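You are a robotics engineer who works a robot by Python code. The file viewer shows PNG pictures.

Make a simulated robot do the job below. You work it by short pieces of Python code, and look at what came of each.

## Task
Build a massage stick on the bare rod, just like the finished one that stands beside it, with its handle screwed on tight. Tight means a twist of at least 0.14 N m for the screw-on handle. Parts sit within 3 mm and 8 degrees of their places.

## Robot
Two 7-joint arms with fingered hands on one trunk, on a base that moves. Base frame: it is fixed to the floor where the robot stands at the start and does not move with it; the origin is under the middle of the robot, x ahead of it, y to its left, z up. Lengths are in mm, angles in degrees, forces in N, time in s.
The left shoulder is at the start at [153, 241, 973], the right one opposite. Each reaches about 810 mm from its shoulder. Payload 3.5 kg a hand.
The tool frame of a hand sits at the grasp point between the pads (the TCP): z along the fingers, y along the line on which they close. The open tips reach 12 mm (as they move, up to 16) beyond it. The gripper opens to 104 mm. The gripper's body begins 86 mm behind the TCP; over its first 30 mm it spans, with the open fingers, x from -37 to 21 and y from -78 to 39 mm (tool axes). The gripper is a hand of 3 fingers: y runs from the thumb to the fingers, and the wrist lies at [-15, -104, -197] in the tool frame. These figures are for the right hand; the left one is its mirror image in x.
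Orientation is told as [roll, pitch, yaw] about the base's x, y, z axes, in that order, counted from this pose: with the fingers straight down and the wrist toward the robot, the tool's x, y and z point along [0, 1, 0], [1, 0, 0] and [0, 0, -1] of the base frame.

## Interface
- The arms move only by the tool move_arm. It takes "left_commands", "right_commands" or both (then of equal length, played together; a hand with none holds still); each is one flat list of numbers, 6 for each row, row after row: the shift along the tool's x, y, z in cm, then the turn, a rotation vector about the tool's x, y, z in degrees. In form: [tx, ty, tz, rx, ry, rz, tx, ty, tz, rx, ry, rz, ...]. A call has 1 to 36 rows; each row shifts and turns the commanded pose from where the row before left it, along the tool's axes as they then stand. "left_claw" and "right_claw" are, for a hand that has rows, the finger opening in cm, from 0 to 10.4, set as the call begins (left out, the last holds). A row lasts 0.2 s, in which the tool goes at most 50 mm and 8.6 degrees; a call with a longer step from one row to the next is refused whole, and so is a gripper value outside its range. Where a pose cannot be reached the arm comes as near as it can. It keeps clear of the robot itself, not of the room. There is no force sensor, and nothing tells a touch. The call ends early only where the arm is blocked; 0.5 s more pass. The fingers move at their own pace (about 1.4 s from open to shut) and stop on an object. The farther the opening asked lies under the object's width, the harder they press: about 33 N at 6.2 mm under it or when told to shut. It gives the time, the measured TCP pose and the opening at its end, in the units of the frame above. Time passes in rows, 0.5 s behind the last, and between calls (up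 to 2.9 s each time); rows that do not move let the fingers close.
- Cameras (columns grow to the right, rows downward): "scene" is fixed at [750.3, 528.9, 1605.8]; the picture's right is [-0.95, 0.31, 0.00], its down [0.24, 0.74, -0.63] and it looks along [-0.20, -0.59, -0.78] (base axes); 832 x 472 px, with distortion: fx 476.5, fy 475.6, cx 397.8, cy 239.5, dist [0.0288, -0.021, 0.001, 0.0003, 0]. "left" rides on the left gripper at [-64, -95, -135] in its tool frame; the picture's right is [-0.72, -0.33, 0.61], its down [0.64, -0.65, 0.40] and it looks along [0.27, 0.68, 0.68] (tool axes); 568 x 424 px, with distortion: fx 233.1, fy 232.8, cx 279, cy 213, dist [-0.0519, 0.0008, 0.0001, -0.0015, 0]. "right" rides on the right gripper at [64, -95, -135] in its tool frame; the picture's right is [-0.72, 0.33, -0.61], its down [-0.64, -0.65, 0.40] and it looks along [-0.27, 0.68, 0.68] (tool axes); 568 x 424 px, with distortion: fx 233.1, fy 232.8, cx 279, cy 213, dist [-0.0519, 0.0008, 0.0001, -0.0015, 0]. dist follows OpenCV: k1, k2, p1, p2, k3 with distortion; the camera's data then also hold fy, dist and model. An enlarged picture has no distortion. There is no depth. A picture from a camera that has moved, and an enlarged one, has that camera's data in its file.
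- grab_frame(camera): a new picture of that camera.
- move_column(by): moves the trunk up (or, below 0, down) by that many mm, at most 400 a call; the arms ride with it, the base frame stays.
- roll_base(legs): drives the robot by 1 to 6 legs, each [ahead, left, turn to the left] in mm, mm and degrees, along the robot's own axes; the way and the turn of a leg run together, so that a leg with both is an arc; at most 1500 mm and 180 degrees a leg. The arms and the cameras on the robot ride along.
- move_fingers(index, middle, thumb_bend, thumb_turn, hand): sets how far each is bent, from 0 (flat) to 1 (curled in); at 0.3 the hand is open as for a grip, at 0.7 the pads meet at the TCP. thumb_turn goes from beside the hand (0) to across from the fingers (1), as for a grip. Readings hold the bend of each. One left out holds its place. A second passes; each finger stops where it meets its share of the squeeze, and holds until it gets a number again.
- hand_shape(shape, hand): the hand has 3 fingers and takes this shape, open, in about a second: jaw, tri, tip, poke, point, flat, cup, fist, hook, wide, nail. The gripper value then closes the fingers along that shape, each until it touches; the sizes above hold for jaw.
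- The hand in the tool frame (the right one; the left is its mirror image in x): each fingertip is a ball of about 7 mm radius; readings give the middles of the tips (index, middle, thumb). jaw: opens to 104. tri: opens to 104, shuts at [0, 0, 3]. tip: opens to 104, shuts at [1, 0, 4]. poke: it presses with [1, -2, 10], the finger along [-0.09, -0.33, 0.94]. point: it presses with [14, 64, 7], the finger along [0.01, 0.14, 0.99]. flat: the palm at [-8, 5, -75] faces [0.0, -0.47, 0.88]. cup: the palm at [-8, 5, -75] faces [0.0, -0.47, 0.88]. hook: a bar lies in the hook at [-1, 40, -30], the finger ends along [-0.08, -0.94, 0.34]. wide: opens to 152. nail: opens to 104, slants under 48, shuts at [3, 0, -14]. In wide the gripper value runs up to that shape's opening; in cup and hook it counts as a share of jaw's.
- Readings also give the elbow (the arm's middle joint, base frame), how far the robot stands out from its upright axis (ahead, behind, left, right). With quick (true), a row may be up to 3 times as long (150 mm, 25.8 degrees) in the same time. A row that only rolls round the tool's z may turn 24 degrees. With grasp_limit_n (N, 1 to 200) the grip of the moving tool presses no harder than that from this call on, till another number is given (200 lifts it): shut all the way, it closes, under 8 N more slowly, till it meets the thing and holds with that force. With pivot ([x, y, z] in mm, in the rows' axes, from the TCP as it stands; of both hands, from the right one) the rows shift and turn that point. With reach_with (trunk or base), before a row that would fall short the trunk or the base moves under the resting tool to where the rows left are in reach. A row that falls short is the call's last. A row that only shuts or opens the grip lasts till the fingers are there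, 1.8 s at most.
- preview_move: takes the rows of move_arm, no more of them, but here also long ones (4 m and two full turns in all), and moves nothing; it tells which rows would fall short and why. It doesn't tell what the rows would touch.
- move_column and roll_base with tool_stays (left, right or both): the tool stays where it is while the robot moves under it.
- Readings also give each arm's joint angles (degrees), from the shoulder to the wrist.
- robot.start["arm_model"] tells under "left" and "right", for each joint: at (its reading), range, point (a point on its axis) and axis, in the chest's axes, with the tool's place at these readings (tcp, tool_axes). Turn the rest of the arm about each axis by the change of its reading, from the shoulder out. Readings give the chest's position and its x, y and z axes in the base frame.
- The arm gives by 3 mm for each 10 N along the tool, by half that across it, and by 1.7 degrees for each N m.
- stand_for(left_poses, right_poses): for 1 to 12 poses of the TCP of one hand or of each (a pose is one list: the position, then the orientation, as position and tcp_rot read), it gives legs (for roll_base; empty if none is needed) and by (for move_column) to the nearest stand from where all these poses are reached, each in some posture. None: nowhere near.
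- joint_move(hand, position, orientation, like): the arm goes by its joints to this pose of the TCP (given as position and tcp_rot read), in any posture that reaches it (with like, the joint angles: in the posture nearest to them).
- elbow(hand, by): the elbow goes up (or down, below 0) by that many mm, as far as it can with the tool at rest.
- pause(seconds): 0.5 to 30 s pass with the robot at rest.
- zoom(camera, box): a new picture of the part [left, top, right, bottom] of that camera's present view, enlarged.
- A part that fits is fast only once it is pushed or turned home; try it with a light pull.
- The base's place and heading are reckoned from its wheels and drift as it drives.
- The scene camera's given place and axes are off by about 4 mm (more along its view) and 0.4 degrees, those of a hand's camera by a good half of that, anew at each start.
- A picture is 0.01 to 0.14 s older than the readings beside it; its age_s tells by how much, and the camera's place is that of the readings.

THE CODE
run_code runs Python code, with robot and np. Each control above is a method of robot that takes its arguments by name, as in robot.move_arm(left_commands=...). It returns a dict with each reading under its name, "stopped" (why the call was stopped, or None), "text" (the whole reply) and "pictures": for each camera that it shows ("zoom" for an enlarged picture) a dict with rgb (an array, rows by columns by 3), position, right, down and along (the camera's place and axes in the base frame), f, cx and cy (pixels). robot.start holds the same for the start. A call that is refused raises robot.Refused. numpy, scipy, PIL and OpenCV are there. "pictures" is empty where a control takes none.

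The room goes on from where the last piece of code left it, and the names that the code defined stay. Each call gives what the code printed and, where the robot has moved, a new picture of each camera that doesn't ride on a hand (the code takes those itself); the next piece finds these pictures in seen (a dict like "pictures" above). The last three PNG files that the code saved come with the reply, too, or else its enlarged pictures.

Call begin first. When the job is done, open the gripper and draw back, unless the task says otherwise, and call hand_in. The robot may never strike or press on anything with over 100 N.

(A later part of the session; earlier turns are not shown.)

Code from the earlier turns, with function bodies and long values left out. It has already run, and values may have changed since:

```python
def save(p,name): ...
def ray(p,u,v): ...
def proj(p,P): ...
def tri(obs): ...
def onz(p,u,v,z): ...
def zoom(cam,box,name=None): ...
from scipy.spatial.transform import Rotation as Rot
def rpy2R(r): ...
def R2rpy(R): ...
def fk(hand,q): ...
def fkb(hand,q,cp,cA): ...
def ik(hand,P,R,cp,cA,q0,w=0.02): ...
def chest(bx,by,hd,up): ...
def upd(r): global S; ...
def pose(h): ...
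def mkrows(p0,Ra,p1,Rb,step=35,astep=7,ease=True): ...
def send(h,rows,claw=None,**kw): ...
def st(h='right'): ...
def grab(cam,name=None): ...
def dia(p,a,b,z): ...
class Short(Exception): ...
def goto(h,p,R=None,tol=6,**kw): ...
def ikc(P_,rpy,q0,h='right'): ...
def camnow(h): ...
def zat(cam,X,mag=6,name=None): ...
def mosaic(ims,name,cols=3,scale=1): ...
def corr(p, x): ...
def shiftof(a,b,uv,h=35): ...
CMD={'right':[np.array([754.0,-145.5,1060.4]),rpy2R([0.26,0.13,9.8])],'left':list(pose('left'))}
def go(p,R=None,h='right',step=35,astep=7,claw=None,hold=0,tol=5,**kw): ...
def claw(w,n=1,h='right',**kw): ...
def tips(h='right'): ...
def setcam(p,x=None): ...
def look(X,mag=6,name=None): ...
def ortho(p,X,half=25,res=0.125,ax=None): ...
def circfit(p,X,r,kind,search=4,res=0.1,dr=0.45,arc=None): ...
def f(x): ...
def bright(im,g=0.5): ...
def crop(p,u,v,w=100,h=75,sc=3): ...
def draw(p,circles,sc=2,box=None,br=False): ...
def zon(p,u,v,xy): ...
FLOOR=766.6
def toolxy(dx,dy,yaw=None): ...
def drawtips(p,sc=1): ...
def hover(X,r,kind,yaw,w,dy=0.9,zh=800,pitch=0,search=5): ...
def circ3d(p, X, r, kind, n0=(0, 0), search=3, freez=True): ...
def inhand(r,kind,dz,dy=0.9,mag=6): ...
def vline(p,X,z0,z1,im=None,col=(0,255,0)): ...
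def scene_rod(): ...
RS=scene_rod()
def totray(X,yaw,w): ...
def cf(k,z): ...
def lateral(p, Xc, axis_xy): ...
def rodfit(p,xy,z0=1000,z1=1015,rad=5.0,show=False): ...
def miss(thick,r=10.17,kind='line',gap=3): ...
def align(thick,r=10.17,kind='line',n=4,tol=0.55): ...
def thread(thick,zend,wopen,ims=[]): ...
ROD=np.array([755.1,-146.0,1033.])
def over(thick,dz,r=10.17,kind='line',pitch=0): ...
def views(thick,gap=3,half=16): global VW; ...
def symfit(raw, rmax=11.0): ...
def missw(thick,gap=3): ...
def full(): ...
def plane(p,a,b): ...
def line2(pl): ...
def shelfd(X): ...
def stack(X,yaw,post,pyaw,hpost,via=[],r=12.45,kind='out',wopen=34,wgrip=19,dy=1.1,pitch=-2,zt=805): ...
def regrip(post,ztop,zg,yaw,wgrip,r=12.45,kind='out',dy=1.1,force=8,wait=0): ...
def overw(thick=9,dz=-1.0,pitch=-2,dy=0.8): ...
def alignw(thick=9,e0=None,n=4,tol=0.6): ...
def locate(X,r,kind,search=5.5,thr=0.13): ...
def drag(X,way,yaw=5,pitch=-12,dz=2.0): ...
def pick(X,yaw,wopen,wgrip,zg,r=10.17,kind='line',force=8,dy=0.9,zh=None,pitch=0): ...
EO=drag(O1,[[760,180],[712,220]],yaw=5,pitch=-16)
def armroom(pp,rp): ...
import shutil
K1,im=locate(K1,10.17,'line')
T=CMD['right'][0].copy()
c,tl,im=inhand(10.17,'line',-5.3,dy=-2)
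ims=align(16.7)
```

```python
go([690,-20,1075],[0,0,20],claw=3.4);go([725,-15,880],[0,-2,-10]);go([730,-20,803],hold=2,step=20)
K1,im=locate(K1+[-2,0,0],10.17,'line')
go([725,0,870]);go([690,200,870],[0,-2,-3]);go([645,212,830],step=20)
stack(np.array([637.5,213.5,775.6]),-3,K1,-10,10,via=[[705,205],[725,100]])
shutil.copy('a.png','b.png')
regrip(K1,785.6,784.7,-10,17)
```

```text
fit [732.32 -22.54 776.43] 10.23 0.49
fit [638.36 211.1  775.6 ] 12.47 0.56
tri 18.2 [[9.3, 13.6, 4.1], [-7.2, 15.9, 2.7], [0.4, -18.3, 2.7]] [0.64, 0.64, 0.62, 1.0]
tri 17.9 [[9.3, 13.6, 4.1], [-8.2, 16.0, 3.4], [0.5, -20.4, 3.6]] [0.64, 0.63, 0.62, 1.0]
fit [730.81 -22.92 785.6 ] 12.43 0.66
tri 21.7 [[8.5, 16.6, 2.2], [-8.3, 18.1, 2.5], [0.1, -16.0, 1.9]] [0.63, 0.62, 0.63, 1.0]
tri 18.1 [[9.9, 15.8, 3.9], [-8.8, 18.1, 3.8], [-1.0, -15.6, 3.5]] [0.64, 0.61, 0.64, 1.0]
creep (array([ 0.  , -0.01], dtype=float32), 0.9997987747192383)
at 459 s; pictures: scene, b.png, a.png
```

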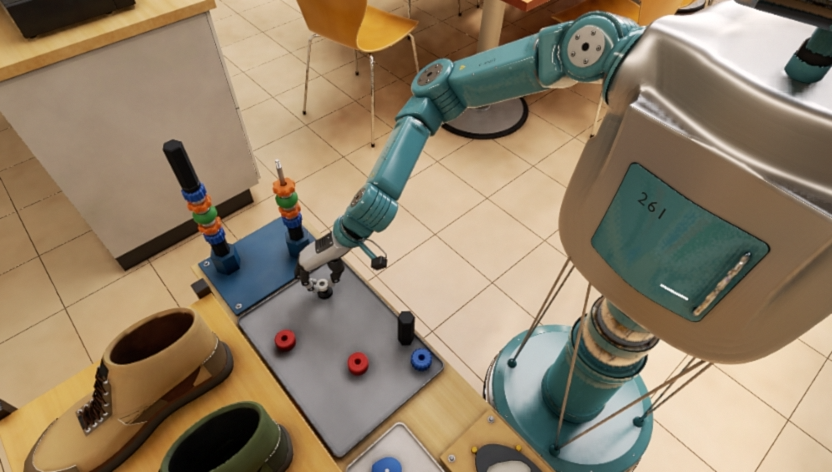

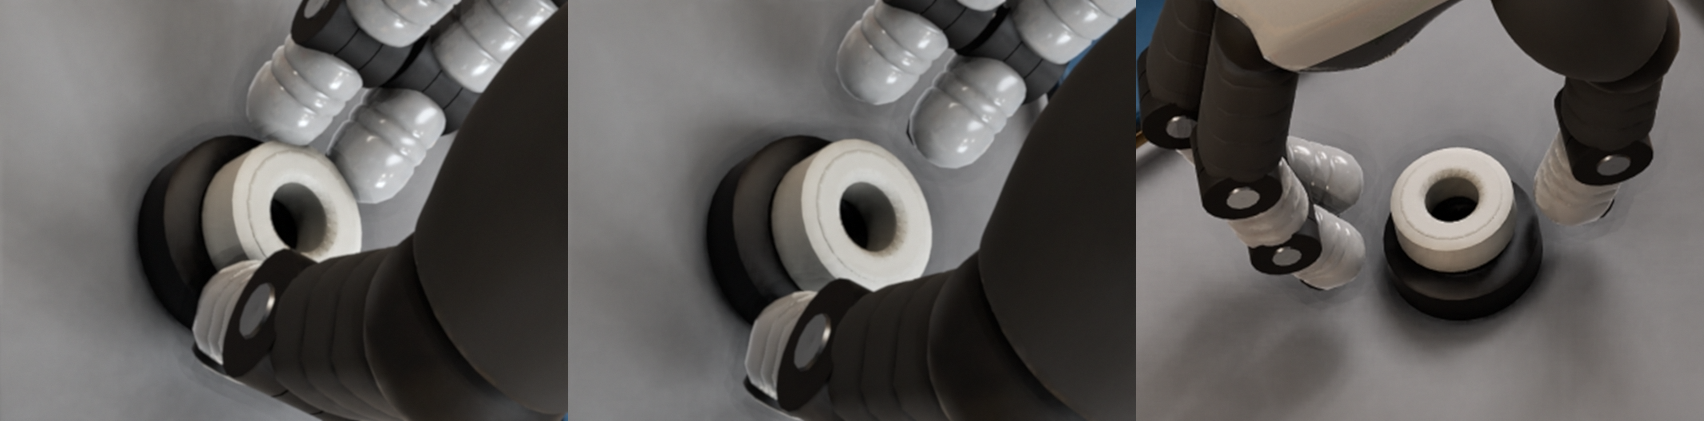

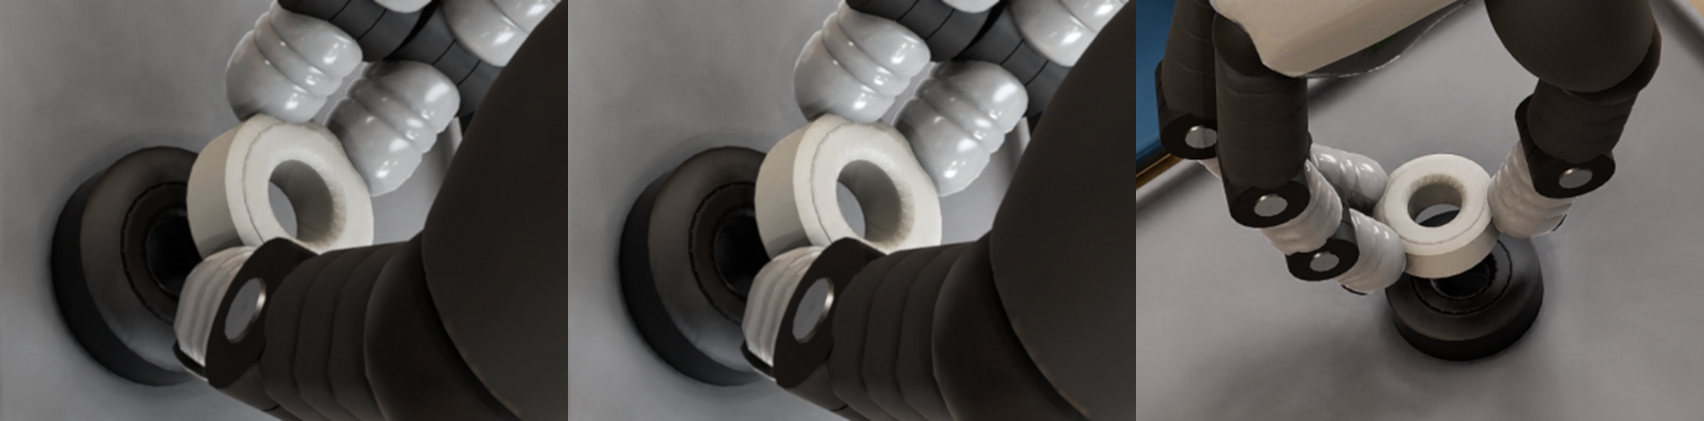

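```python
overw(dy=1)
alignw(9)
t=CMD['right'][0]
print(circ3d(look(t),t+[0,0,1],10.17,'line')[:3],circ3d(zat('scene',ROD+[0,0,8],10),RS+[0,0,12],10.17,'line')[:3])
```

```text
tri 17.7 [[7.9, 14.9, 2.6], [-9.1, 18.4, 3.6], [-1.2, -16.0, 3.5]] [0.65, 0.61, 0.64, 1.0]
rod [ 754.99 -146.54] 4.95 [ 753.02 -143.58] 4.9
  fit 0.15 -0.9 -1.6 10.0
  fit 0.13 -0.3 -0.9 10.0
  miss [0.3  0.86]
rod [ 754.86 -147.23] 4.95 [ 753.02 -143.58] 4.9
  fit 0.16 -0.7 -1.4 10.0
  fit 0.11 -0.1 0.8 9.9
  miss [0.1  0.69]
rod [ 754.78 -147.67] 4.95 [ 753.02 -143.58] 4.9
  fit 0.16 -0.5 -1.4 10.0
  fit 0.15 0.0 0.2 10.0
  miss [-0.    0.51]
(array([ 750.9 , -146.42, 1051.59]), array([2.17, 0.58]), (51, 0.032)) (array([ 753.13, -115.65, 1069.2 ]), array([3.8 , 3.04]), (42, 0.036))
at 467 s; pictures: scene, a.png
```

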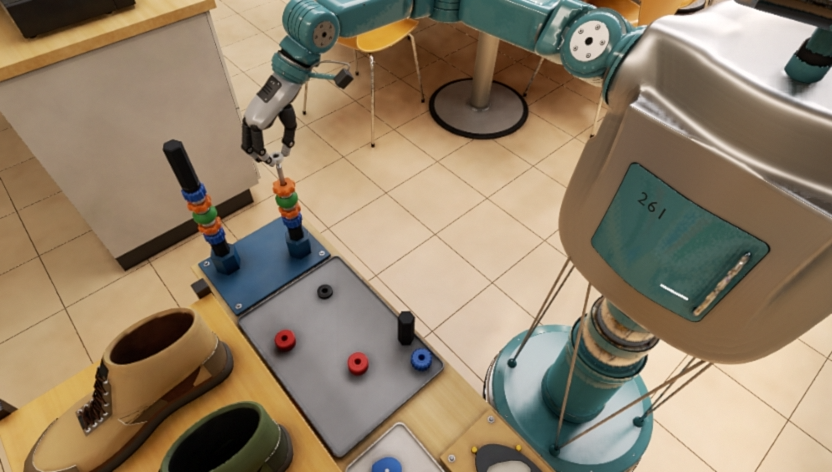

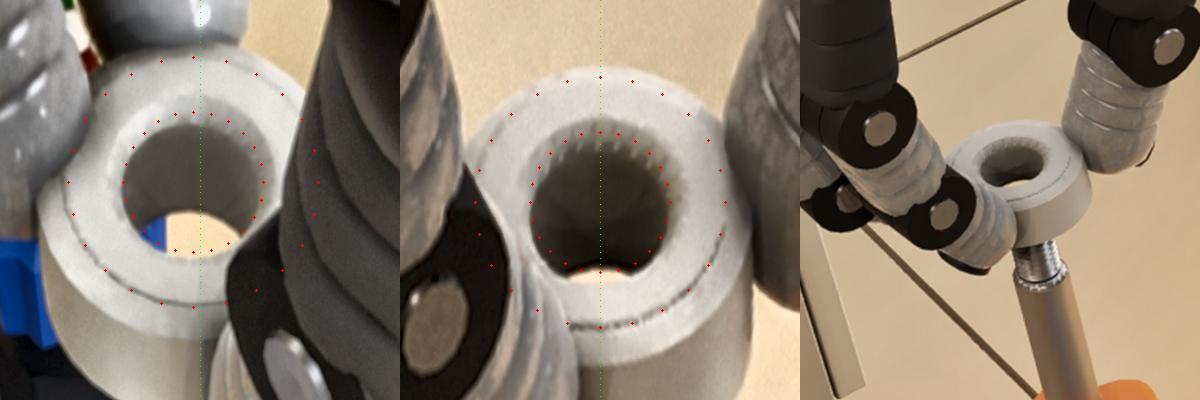

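```python
thread(9,992,44)
```

```text
tri 17.7 [[7.9, 14.9, 2.6], [-9.1, 18.4, 3.6], [-1.2, -16.0, 3.5]] [0.65, 0.61, 0.64, 1.0]
tri 17.7 [[7.9, 14.9, 2.6], [-9.1, 18.4, 3.6], [-1.2, -16.0, 3.5]] [0.65, 0.61, 0.64, 1.0]
at 474 s; pictures: scene, b.png
```

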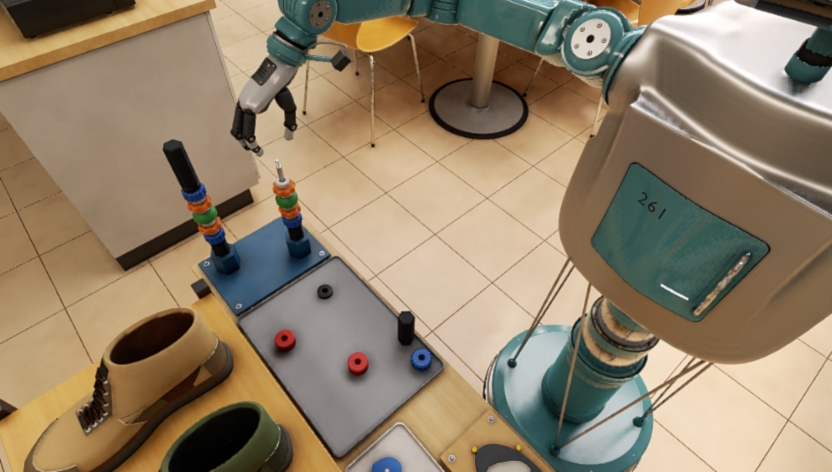

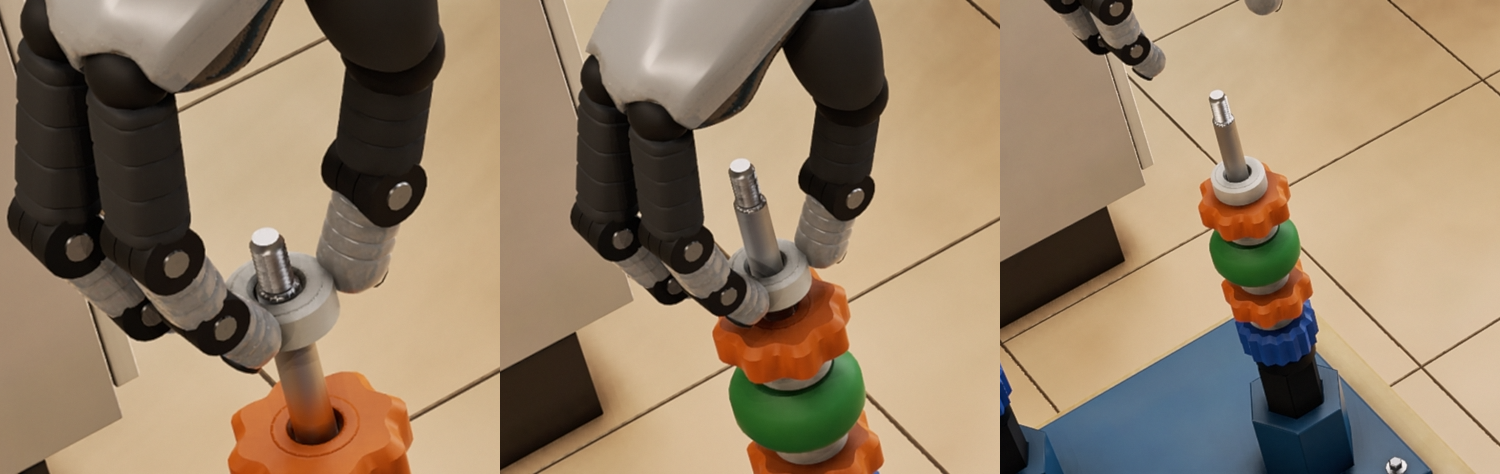

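```python
go([690,-20,1075],[0,0,20],claw=5.2);go([660,170,930],[0,-1,12]);go([591,190,880],hold=1)
H0=np.array([603,131,851.5])
ph=look(H0,4)
B2,im=locate(np.array([591.5,185,788.3]),10.17,'line')
go(np.r_[B2[:2],815],step=12,hold=1)
sa=zat('scene',[595,170,830],4);pb=look([595,160,810],2.5)
mosaic([ph,pb,sa['rgb'][26:447,132:700]],'a.png',3)
```

```text
fit [593.46 183.81 788.3 ] 10.24 0.54
at 480 s; pictures: scene, a.png
```

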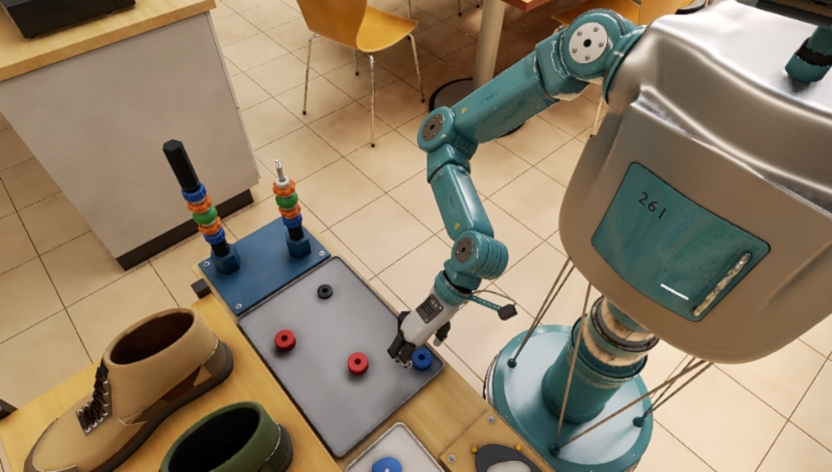

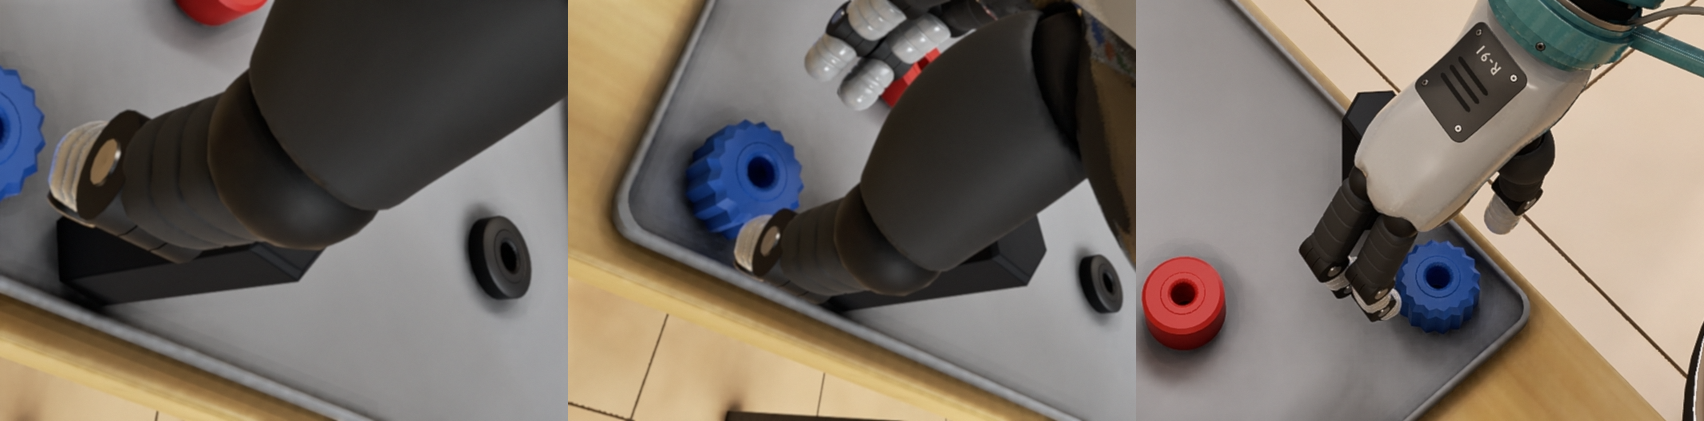

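```python
a=pick(B2,12,50,30,783.3,pitch=-1)
go(CMD['right'][0]+[0,0,75],step=12)
zh=zat('scene',[603,131,820],5,'b.png')
```

```text
fit [592.74 184.22 788.3 ] 10.21 0.54
right [588.1, 183.5, 782.7] [-0.4, -0.9, 12.4] w 50.7 q [32.0, 37.8, -62.7, 110.8, 3.9, -76.1, 72.7] chest [153.6, 212.1, 1231.7] t 482.5
tri 34.4 [[9.3, 23.7, 2.5], [-8.7, 23.4, 2.4], [-1.0, -23.8, 3.4]] [0.57, 0.58, 0.58, 1.0]
tri 34.4 [[9.3, 23.7, 2.5], [-9.3, 23.8, 2.9], [-0.9, -23.8, 3.4]] [0.57, 0.58, 0.58, 1.0]
in hand [ 0.72  1.31 -6.16] tilt [ 0.55 -0.36] (120, 0.047) w 34.4
at 489 s; pictures: scene, a.png, b.png
```

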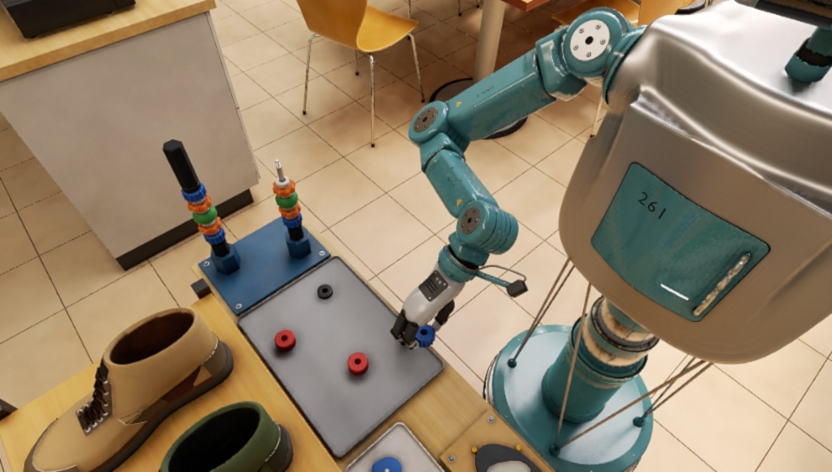

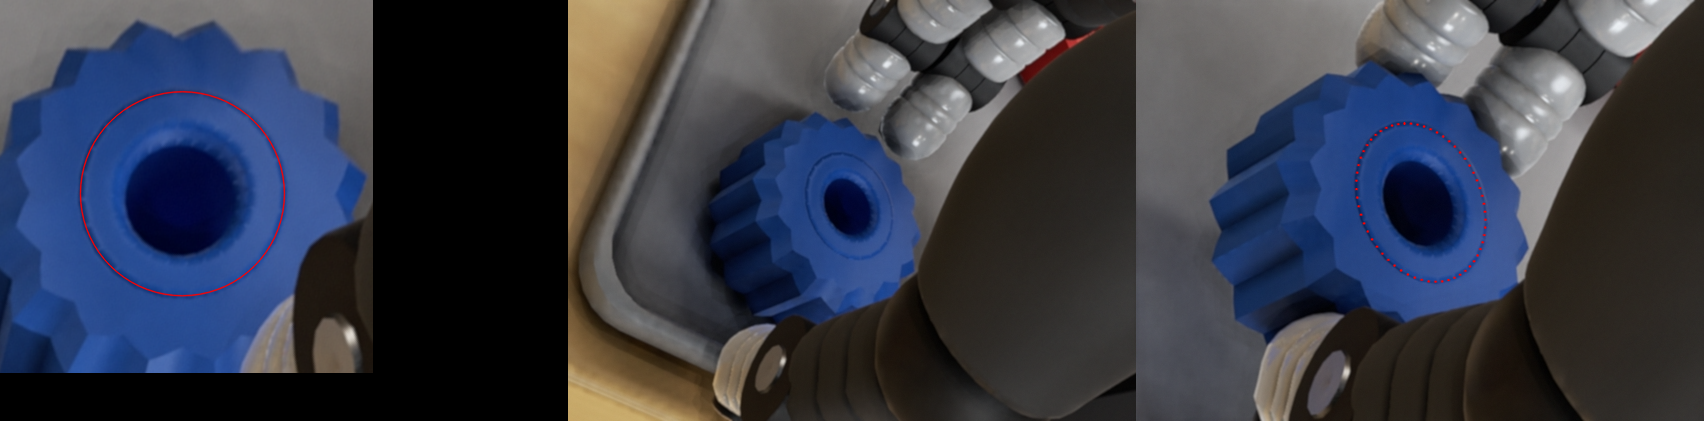

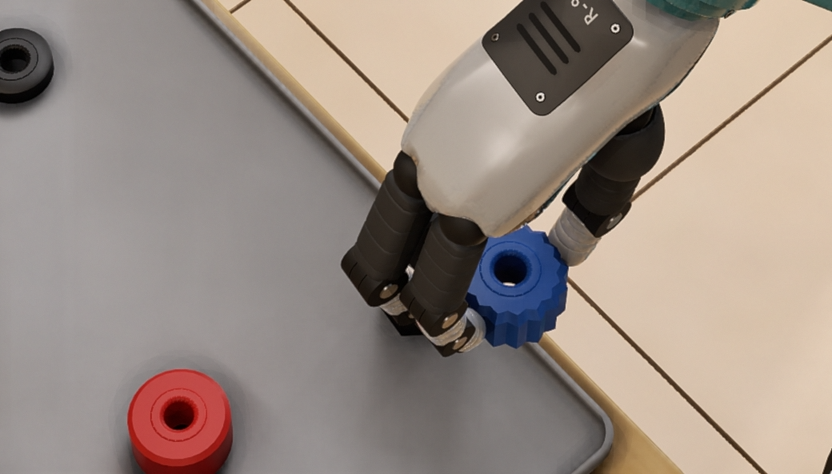

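```python
go([680,180,900],step=20)
over(21.5,-6,pitch=-1)
ims=align(21.5);mosaic(ims,'a.png',2)
thread(21.5,1003.5,56)
```

```text
in hand [ 1.23  1.29 -5.95] tilt [1.44 0.33] (119, 0.048) w 33.9
rod [ 754.78 -147.57] 4.9 [ 753.02 -143.58] 4.9 | tilt [0.81 0.53] (120, 0.049) 0.55 | miss [-1.01  1.94]
rod [ 754.62 -148.5 ] 4.85 [ 753.02 -143.58] 4.9 | tilt [0.11 0.85] (119, 0.049) 0.58 | miss [-0.43  0.8 ]
rod [ 754.71 -148.11] 4.85 [ 753.02 -143.58] 4.9 | tilt [0.03 0.96] (119, 0.05) 0.58 | miss [ 0.16 -0.4 ]
tri 31.4 [[9.1, 24.5, 4.1], [-8.4, 22.8, 4.8], [-0.1, -23.7, 3.2]] [0.57, 0.58, 0.58, 1.0]
tri 32.4 [[8.9, 23.3, 3.8], [-8.4, 22.8, 4.8], [-0.9, -23.7, 3.3]] [0.58, 0.58, 0.58, 1.0]
at 503 s; pictures: scene, a.png, b.png
```

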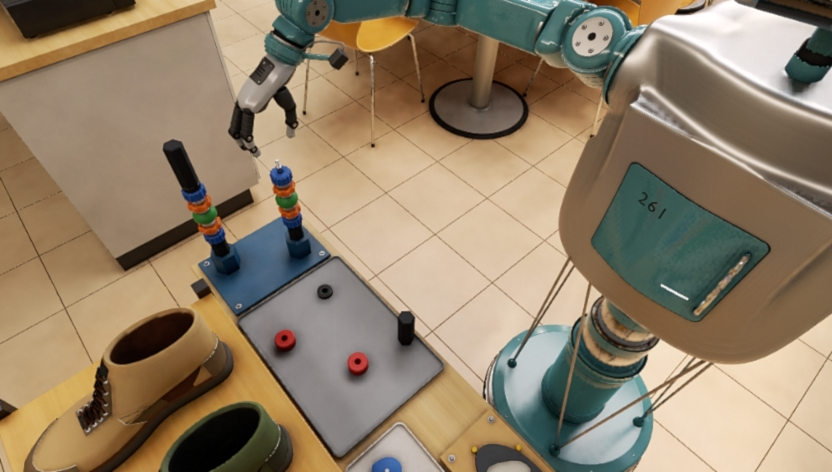

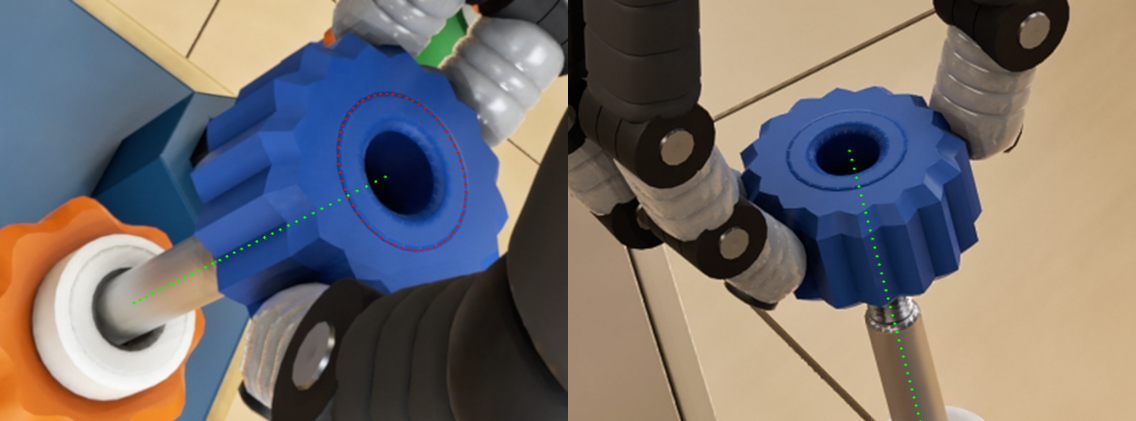

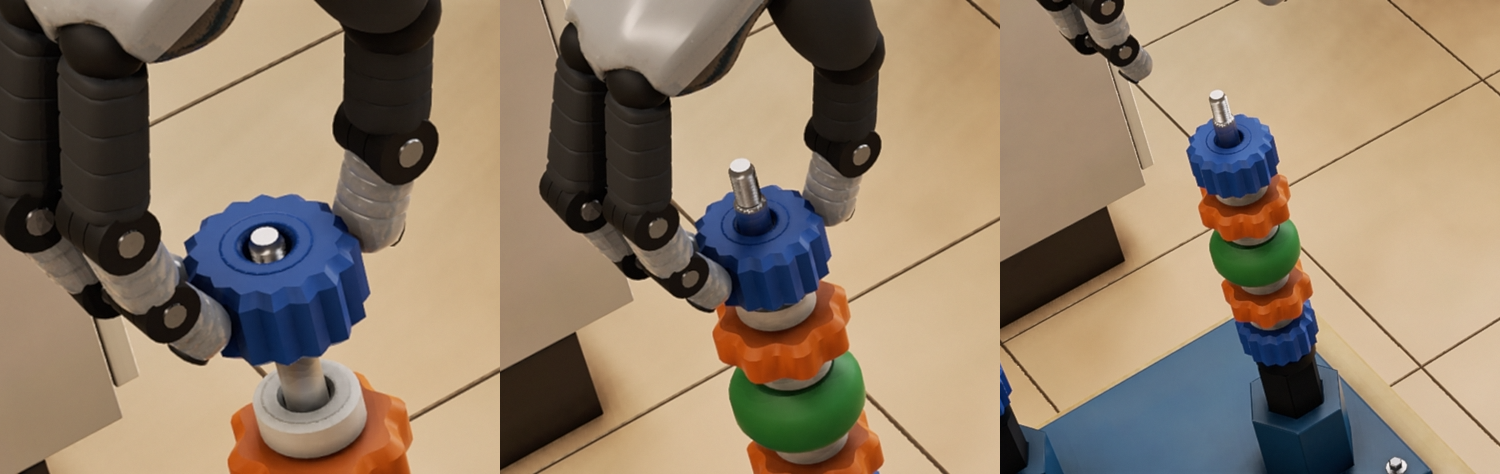

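```python
go([690,-20,1075],[0,0,20],claw=4.2);go([700,120,900],[0,-2,5]);go([705,155,820],hold=2,step=20)
X=np.array([705,156,789.]);o=circ3d(look(X),X,10.17,'line',search=5);print(o[:3])
RED=o[0].copy();hred=RED[2]-FLOOR;print(hred)
assert 20<hred<26
go([725,-15,830],[0,-2,-10],step=25)
stack(K1,-10,RED,5,hred,r=10.17,kind='line',wopen=42,wgrip=26,dy=0.9,zt=815)
shutil.copy('a.png','b.png')
regrip(RED,RED[2]+10,777.5+hred-2.7,5,24,r=10.17,kind='line',dy=0.9)
```

```text
(array([707.69, 156.89, 790.1 ]), array([ 0.71, -0.11]), (119, 0.044))
23.50417152127966
fit [730.   -20.83 776.43] 10.07 0.6
tri 26.3 [[8.8, 18.3, 4.0], [-8.9, 18.2, 3.8], [-0.4, -21.9, 3.7]] [0.61, 0.61, 0.59, 1.0]
tri 23.6 [[8.8, 18.3, 4.0], [-8.3, 19.1, 4.5], [0.1, -21.6, 2.7]] [0.6, 0.61, 0.6, 1.0]
fit [705.33 158.56 800.1 ] 10.01 0.7
tri 27.3 [[9.0, 19.9, 3.8], [-9.5, 19.4, 3.8], [0.6, -20.0, 3.4]] [0.6, 0.6, 0.6, 1.0]
tri 26.7 [[9.0, 19.9, 3.8], [-9.4, 19.7, 3.1], [0.6, -20.0, 3.4]] [0.6, 0.6, 0.6, 1.0]
creep (array([0.01, 0.01], dtype=float32), 0.9985087513923645)
at 525 s; pictures: scene, b.png, a.png
```

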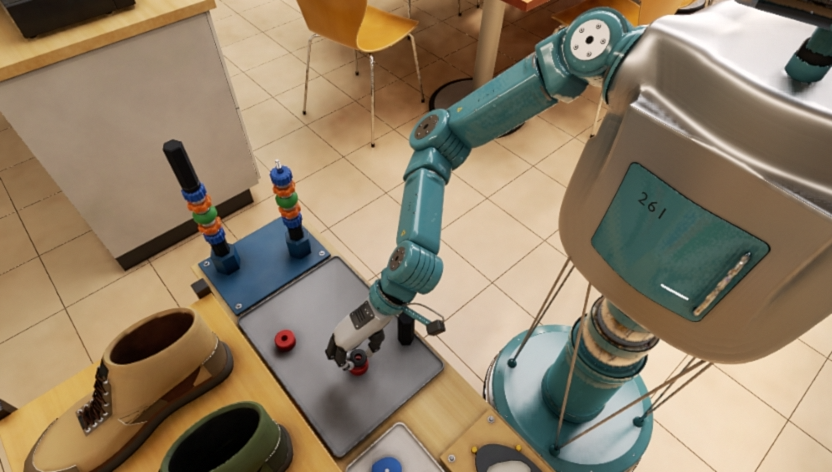

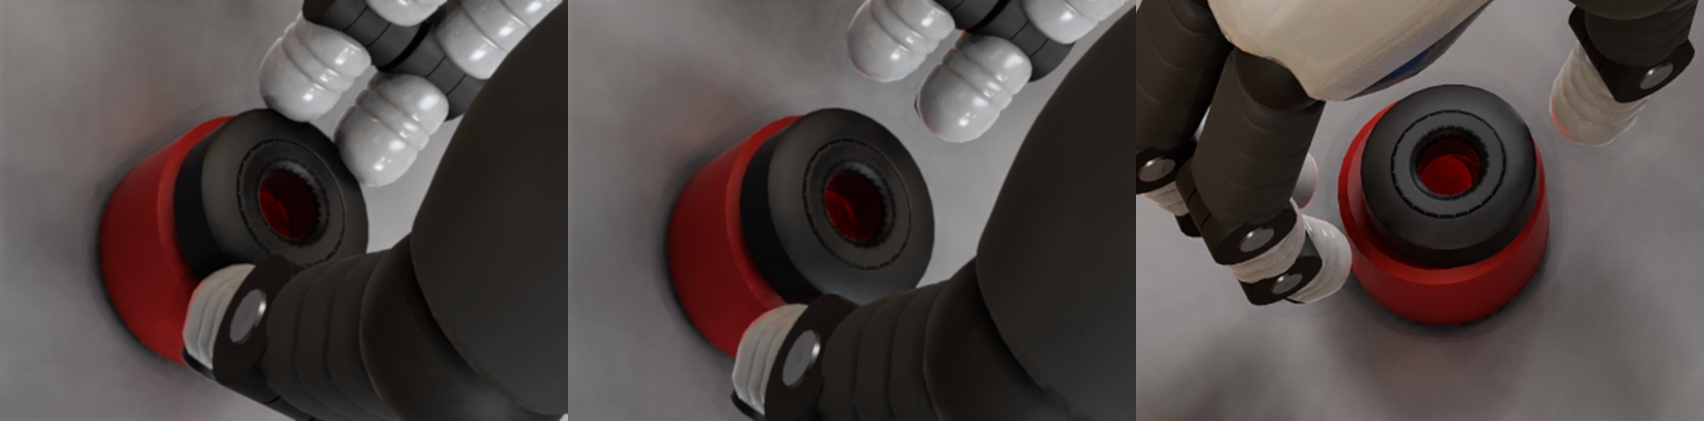

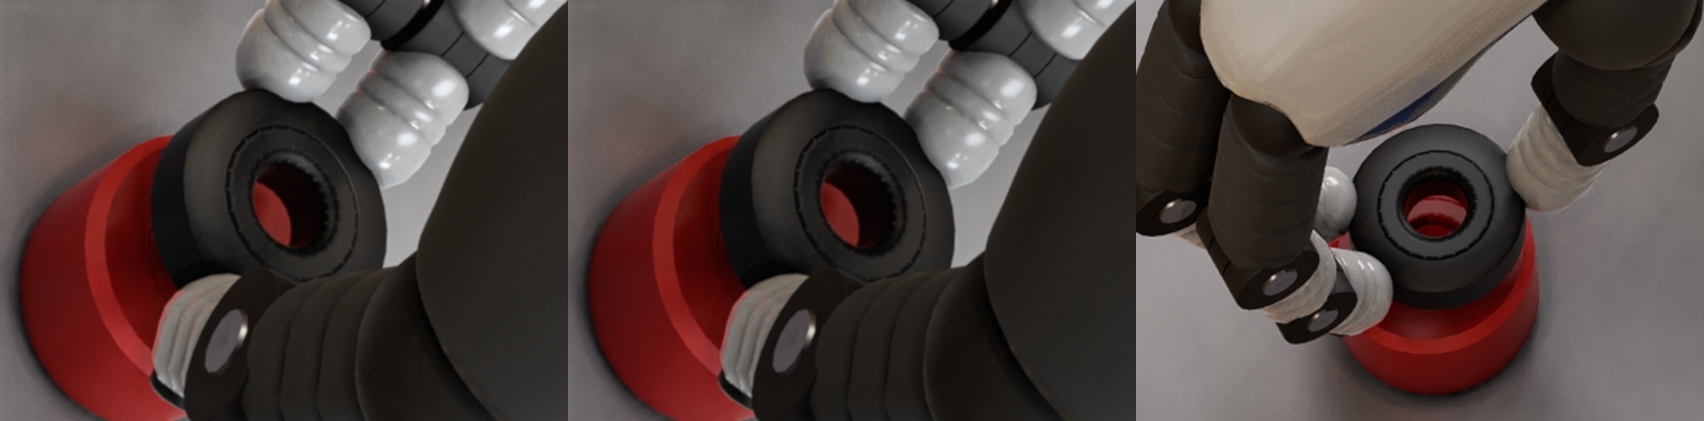

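```python
c,tl,im=inhand(10.17,'line',-1)
if c[2]>-0.8:
    t=CMD['right'][0].copy()
    go(t-[0,0,14],step=3,hold=1);claw(42,2)
    Xr=np.r_[t[:2]+toolxy(0,.9,5)[:2],798.5]
    o=circ3d(look(Xr),Xr,10.17,'line',search=5);print(o[:3])
    regrip(Xr,798.3,795.8,5,24,r=10.17,kind='line',dy=0.9)
    c,tl,im=inhand(10.17,'line',-2)
```

```text
in hand [ 0.3   1.53 -0.83] tilt [-0.96 -0.46] (103, 0.028) w 26.7
at 525 s; pictures: 745_zoom.png
```

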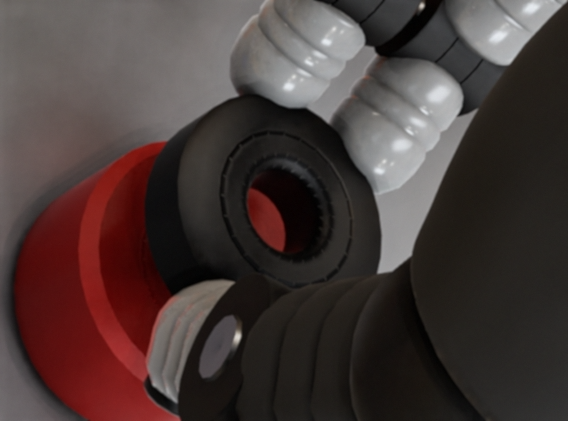

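```python
def miss(thick,r=10.17,kind='line',gap=3):
    t,R=CMD['right']
    pr=look(ROD+[0,0,-2]);ps=zat('scene',ROD+[0,0,thick/2-2],10)
    c,tl,q,im=circ3d(pr,ROD+[0,0,gap+thick],r,kind,search=4)
    nrm=Rot.from_rotvec(np.radians([tl[0],tl[1],0])).as_matrix()[:,2]
    Xs,r_,sc,im2=circfit(ps,RS+[0,-1,gap+thick],r*.99,kind,search=4)
    ar,rr,i1=rodfit(pr,ROD,1008,1016);as_=np.array([753.02,-143.58])
    bl,rb,scb,_=circfit(pr,np.r_[ROD[:2],1008],10.17,'line',search=3)
    e1=lateral(pr,c-nrm*thick*.7,ar);e2=lateral(ps,Xs-nrm*thick*.7,as_)
    ns=[]
    for p_,a_ in ((pr,ar),(ps,as_)):
        d=a_-np.array(p_['position'])[:2];d/=np.linalg.norm(d);ns.append([-d[1],d[0]])
    ns=np.array(ns);e=np.linalg.solve(ns,[ns[0]@e1,ns[1]@e2])
    print('rod',ar,rr,'blue',bl,round(scb,2),lateral(pr,bl,ar),'| tilt',tl,q,round(sc,2),'| miss',e)
    return e,[vline(pr,ar,1005,1036+thick,im),vline(ps,as_,1005,1038+thick)[26:447,132:700]]
over(10,-0.8,pitch=-2)
ims=align(10);mosaic(ims,'a.png',2)
```

```text
in hand [-0.14  2.32 -0.46] tilt [-0.73  0.92] (112, 0.043) w 27.7
rod [ 754.97 -146.64] 4.85 blue [ 755.91 -147.15 1008.  ] 0.24 [-0.06 -0.31] | tilt [-0.56  1.24] (115, 0.048) 0.77 | miss [-3.31  1.26]
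rod [ 755.02 -146.39] 4.9 blue [ 757.05 -147.29 1008.  ] 0.23 [-0.1  -0.47] | tilt [-1.11  0.64] (114, 0.048) 0.76 | miss [-0.83 -0.05]
rod [ 754.93 -146.88] 4.9 blue [ 756.55 -147.46 1008.  ] 0.25 [-0.05 -0.23] | tilt [-0.69  0.6 ] (110, 0.028) 0.78 | miss [0.1  0.36]
at 533 s; pictures: scene, a.png
```

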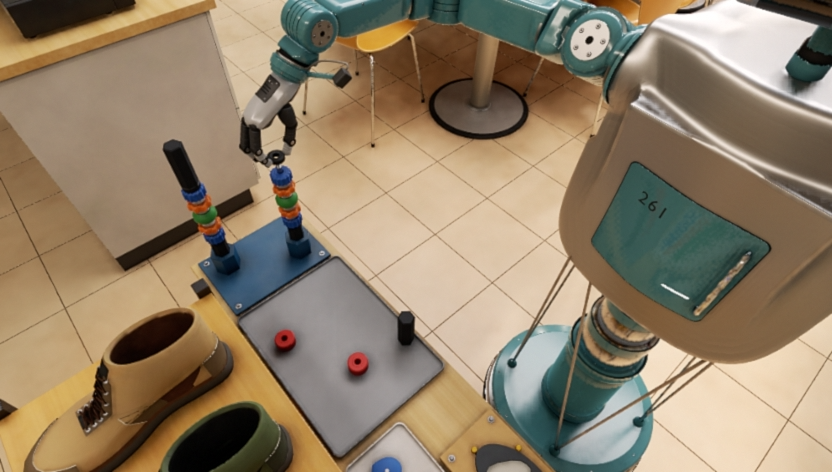

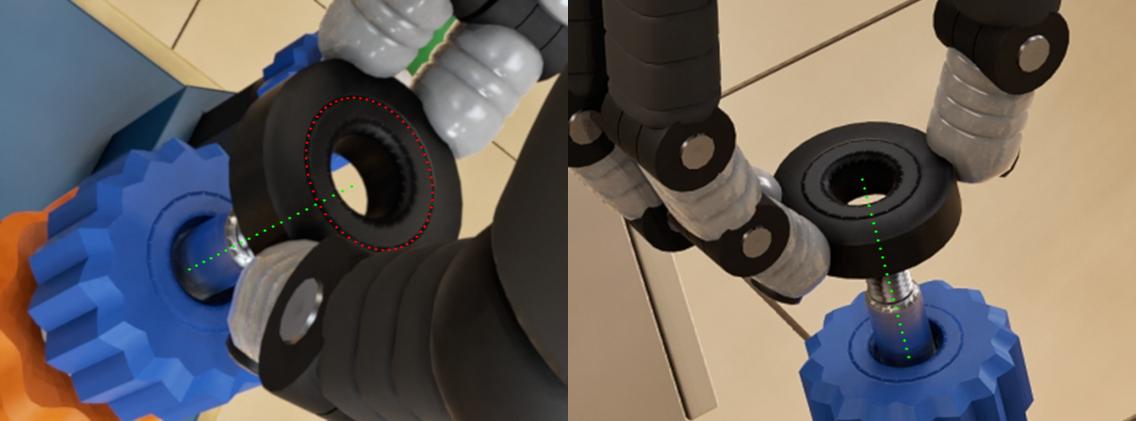

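```python
print(CMD['right'][0])
thread(10,1019,50)
go([700,-100,1090],[0,0,20])
sa=zat('scene',ROD-[0,0,10],10);sb=zat('scene',[830,-148,950],3.2)
mosaic([sa,sb],'a.png',2)
```

```text
[ 756.62 -147.74 1045.46]
tri 25.8 [[8.0, 18.9, 4.0], [-9.2, 19.4, 4.0], [0.5, -19.4, 3.8]] [0.6, 0.6, 0.6, 1.0]
tri 25.8 [[8.0, 18.9, 4.0], [-9.2, 19.4, 4.0], [0.5, -19.4, 3.8]] [0.6, 0.6, 0.6, 1.0]
at 540 s; pictures: scene, b.png, a.png
```

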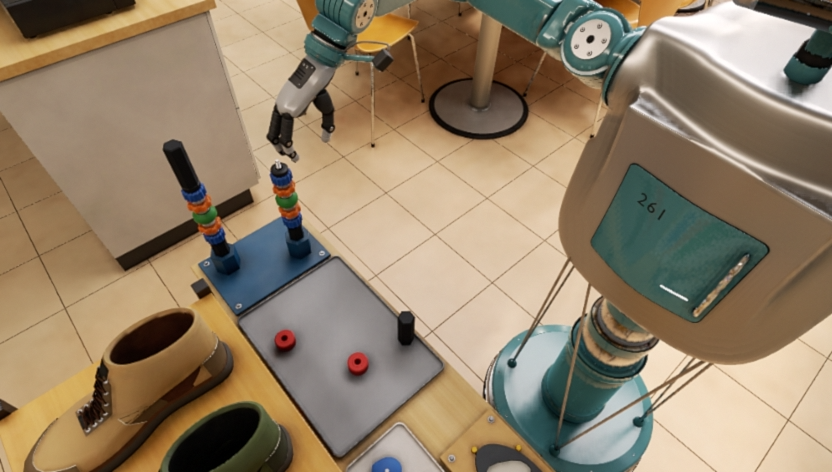

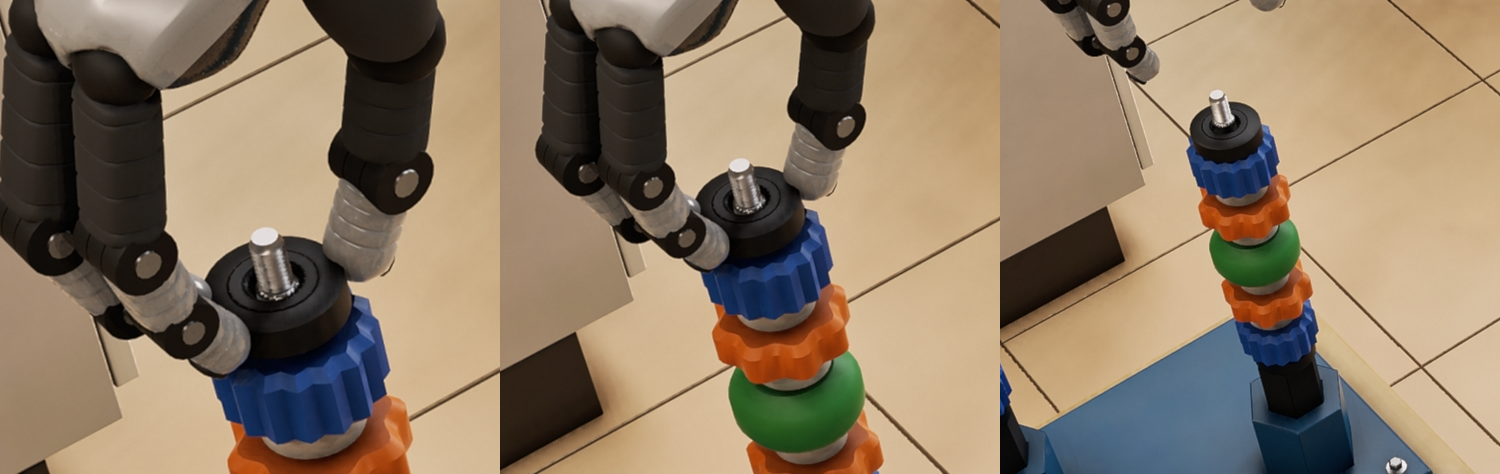

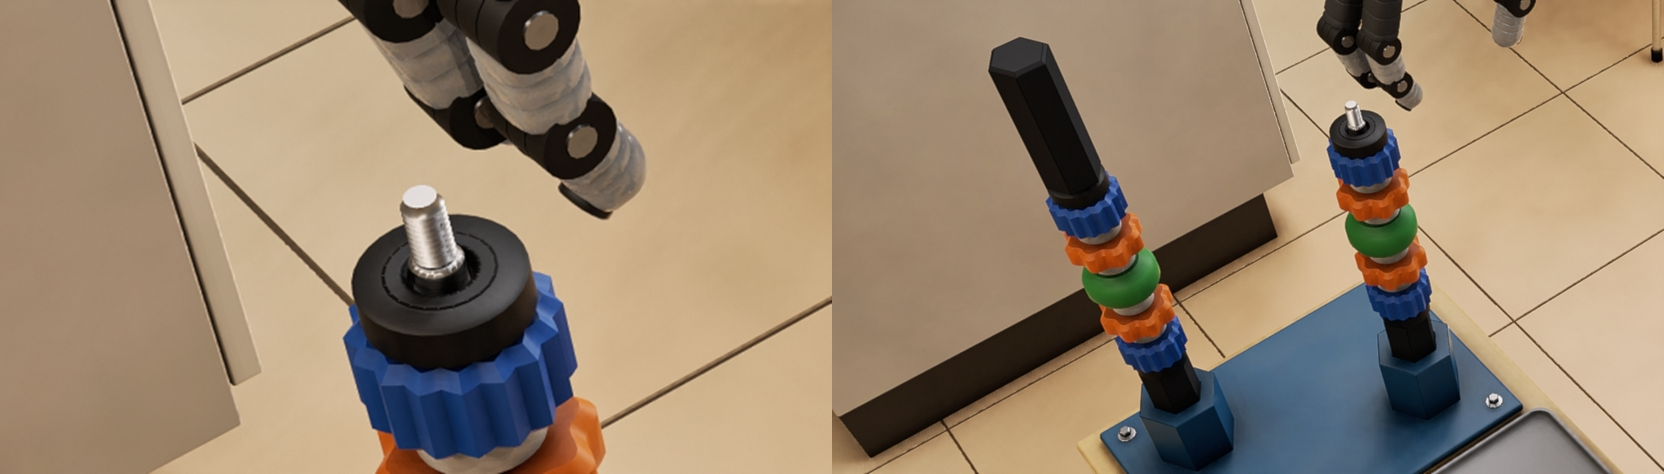

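```python
go([690,-20,1075],[0,0,20],claw=5.0);go([630,125,930],[0,0,20]);go([604,131,885],step=15,hold=2)
HV=[look(H0-[0,0,10],5)]
go([604,131,885],[0,0,55],hold=2);HV.append(look(H0-[0,0,10],5))
mosaic([bright(ortho(v,H0,22,0.08),0.7) for v in HV],'a.png',2);st()
```

```text
right [598.4, 131.2, 882.5] [-0.2, -0.2, 55.2] w 49.1 q [38.7, 62.2, -52.8, 121.2, 49.9, -52.8, 19.2] chest [153.5, 210.7, 1230.4] t 546.0
at 546 s; pictures: scene, a.png
```

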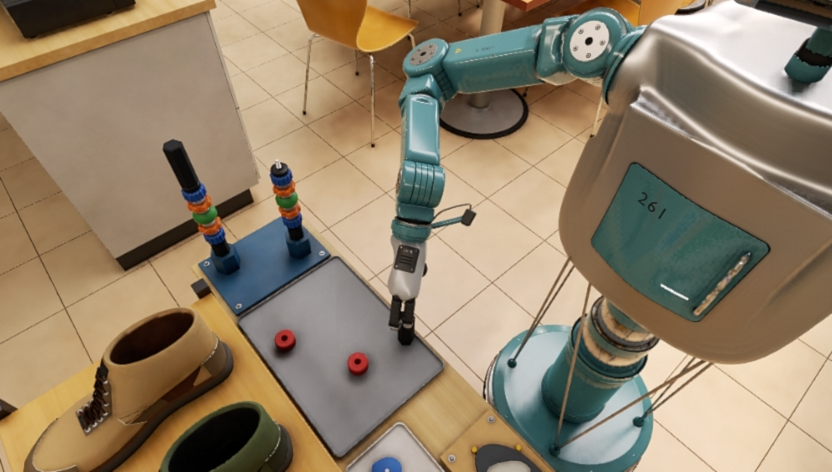

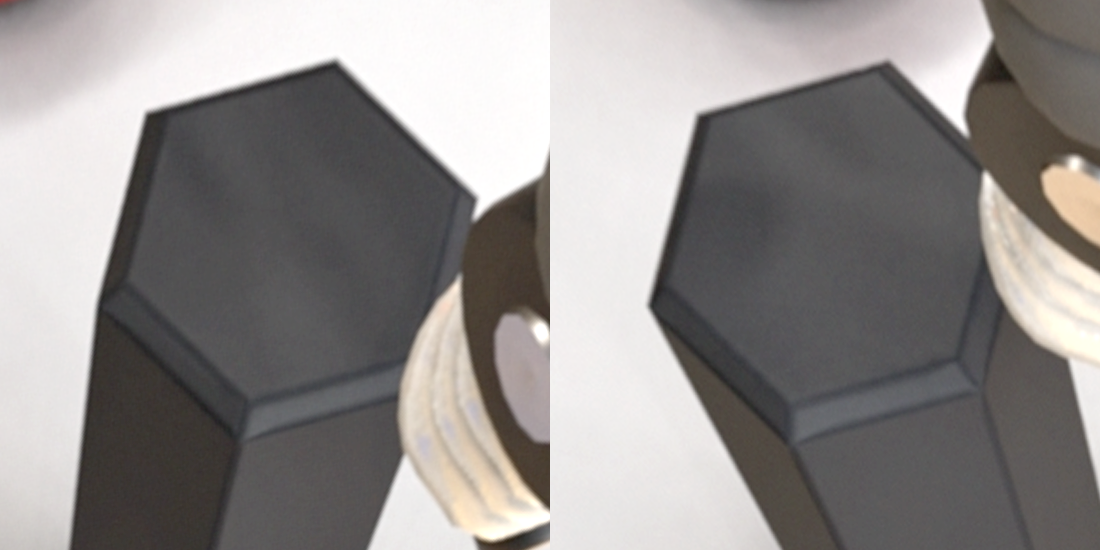

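```python
HC=np.array([604.9,129.85,852.5])
go([604,131,885],[0,0,15.5])
go(np.r_[HC[:2],868],step=8,hold=1)
pv=look(HC-[0,0,10],5)
go(np.r_[HC[:2],827],step=7,hold=1);st()
p0=look(HC-[0,0,25],3)
claw(19,4,grasp_limit_n=14);tips()
p1=look(HC-[0,0,25],3)
go(np.r_[HC[:2],835],step=2);go(np.r_[HC[:2],850],step=5,hold=1);tips()
p2=look(HC,3);sa=zat('scene',HC-[0,0,20],5)
mosaic([p0,p1,p2,sa['rgb'][26:447,132:700]],'a.png',2)
```

```text
right [599.4, 128.9, 826.6] [-0.2, 0.2, 15.8] w 49.1 q [28.3, 49.2, -52.4, 120.8, 13.8, -74.0, 64.2] chest [153.5, 210.7, 1230.4] t 550.9
tri 24.2 [[9.8, 18.2, 2.9], [-8.6, 17.9, 3.6], [-0.2, -20.2, 2.1]] [0.61, 0.62, 0.59, 1.0]
tri 23.4 [[9.0, 16.2, 4.2], [-8.4, 16.3, 3.5], [-0.4, -20.8, 3.0]] [0.62, 0.62, 0.61, 1.0]
at 555 s; pictures: scene, a.png
```

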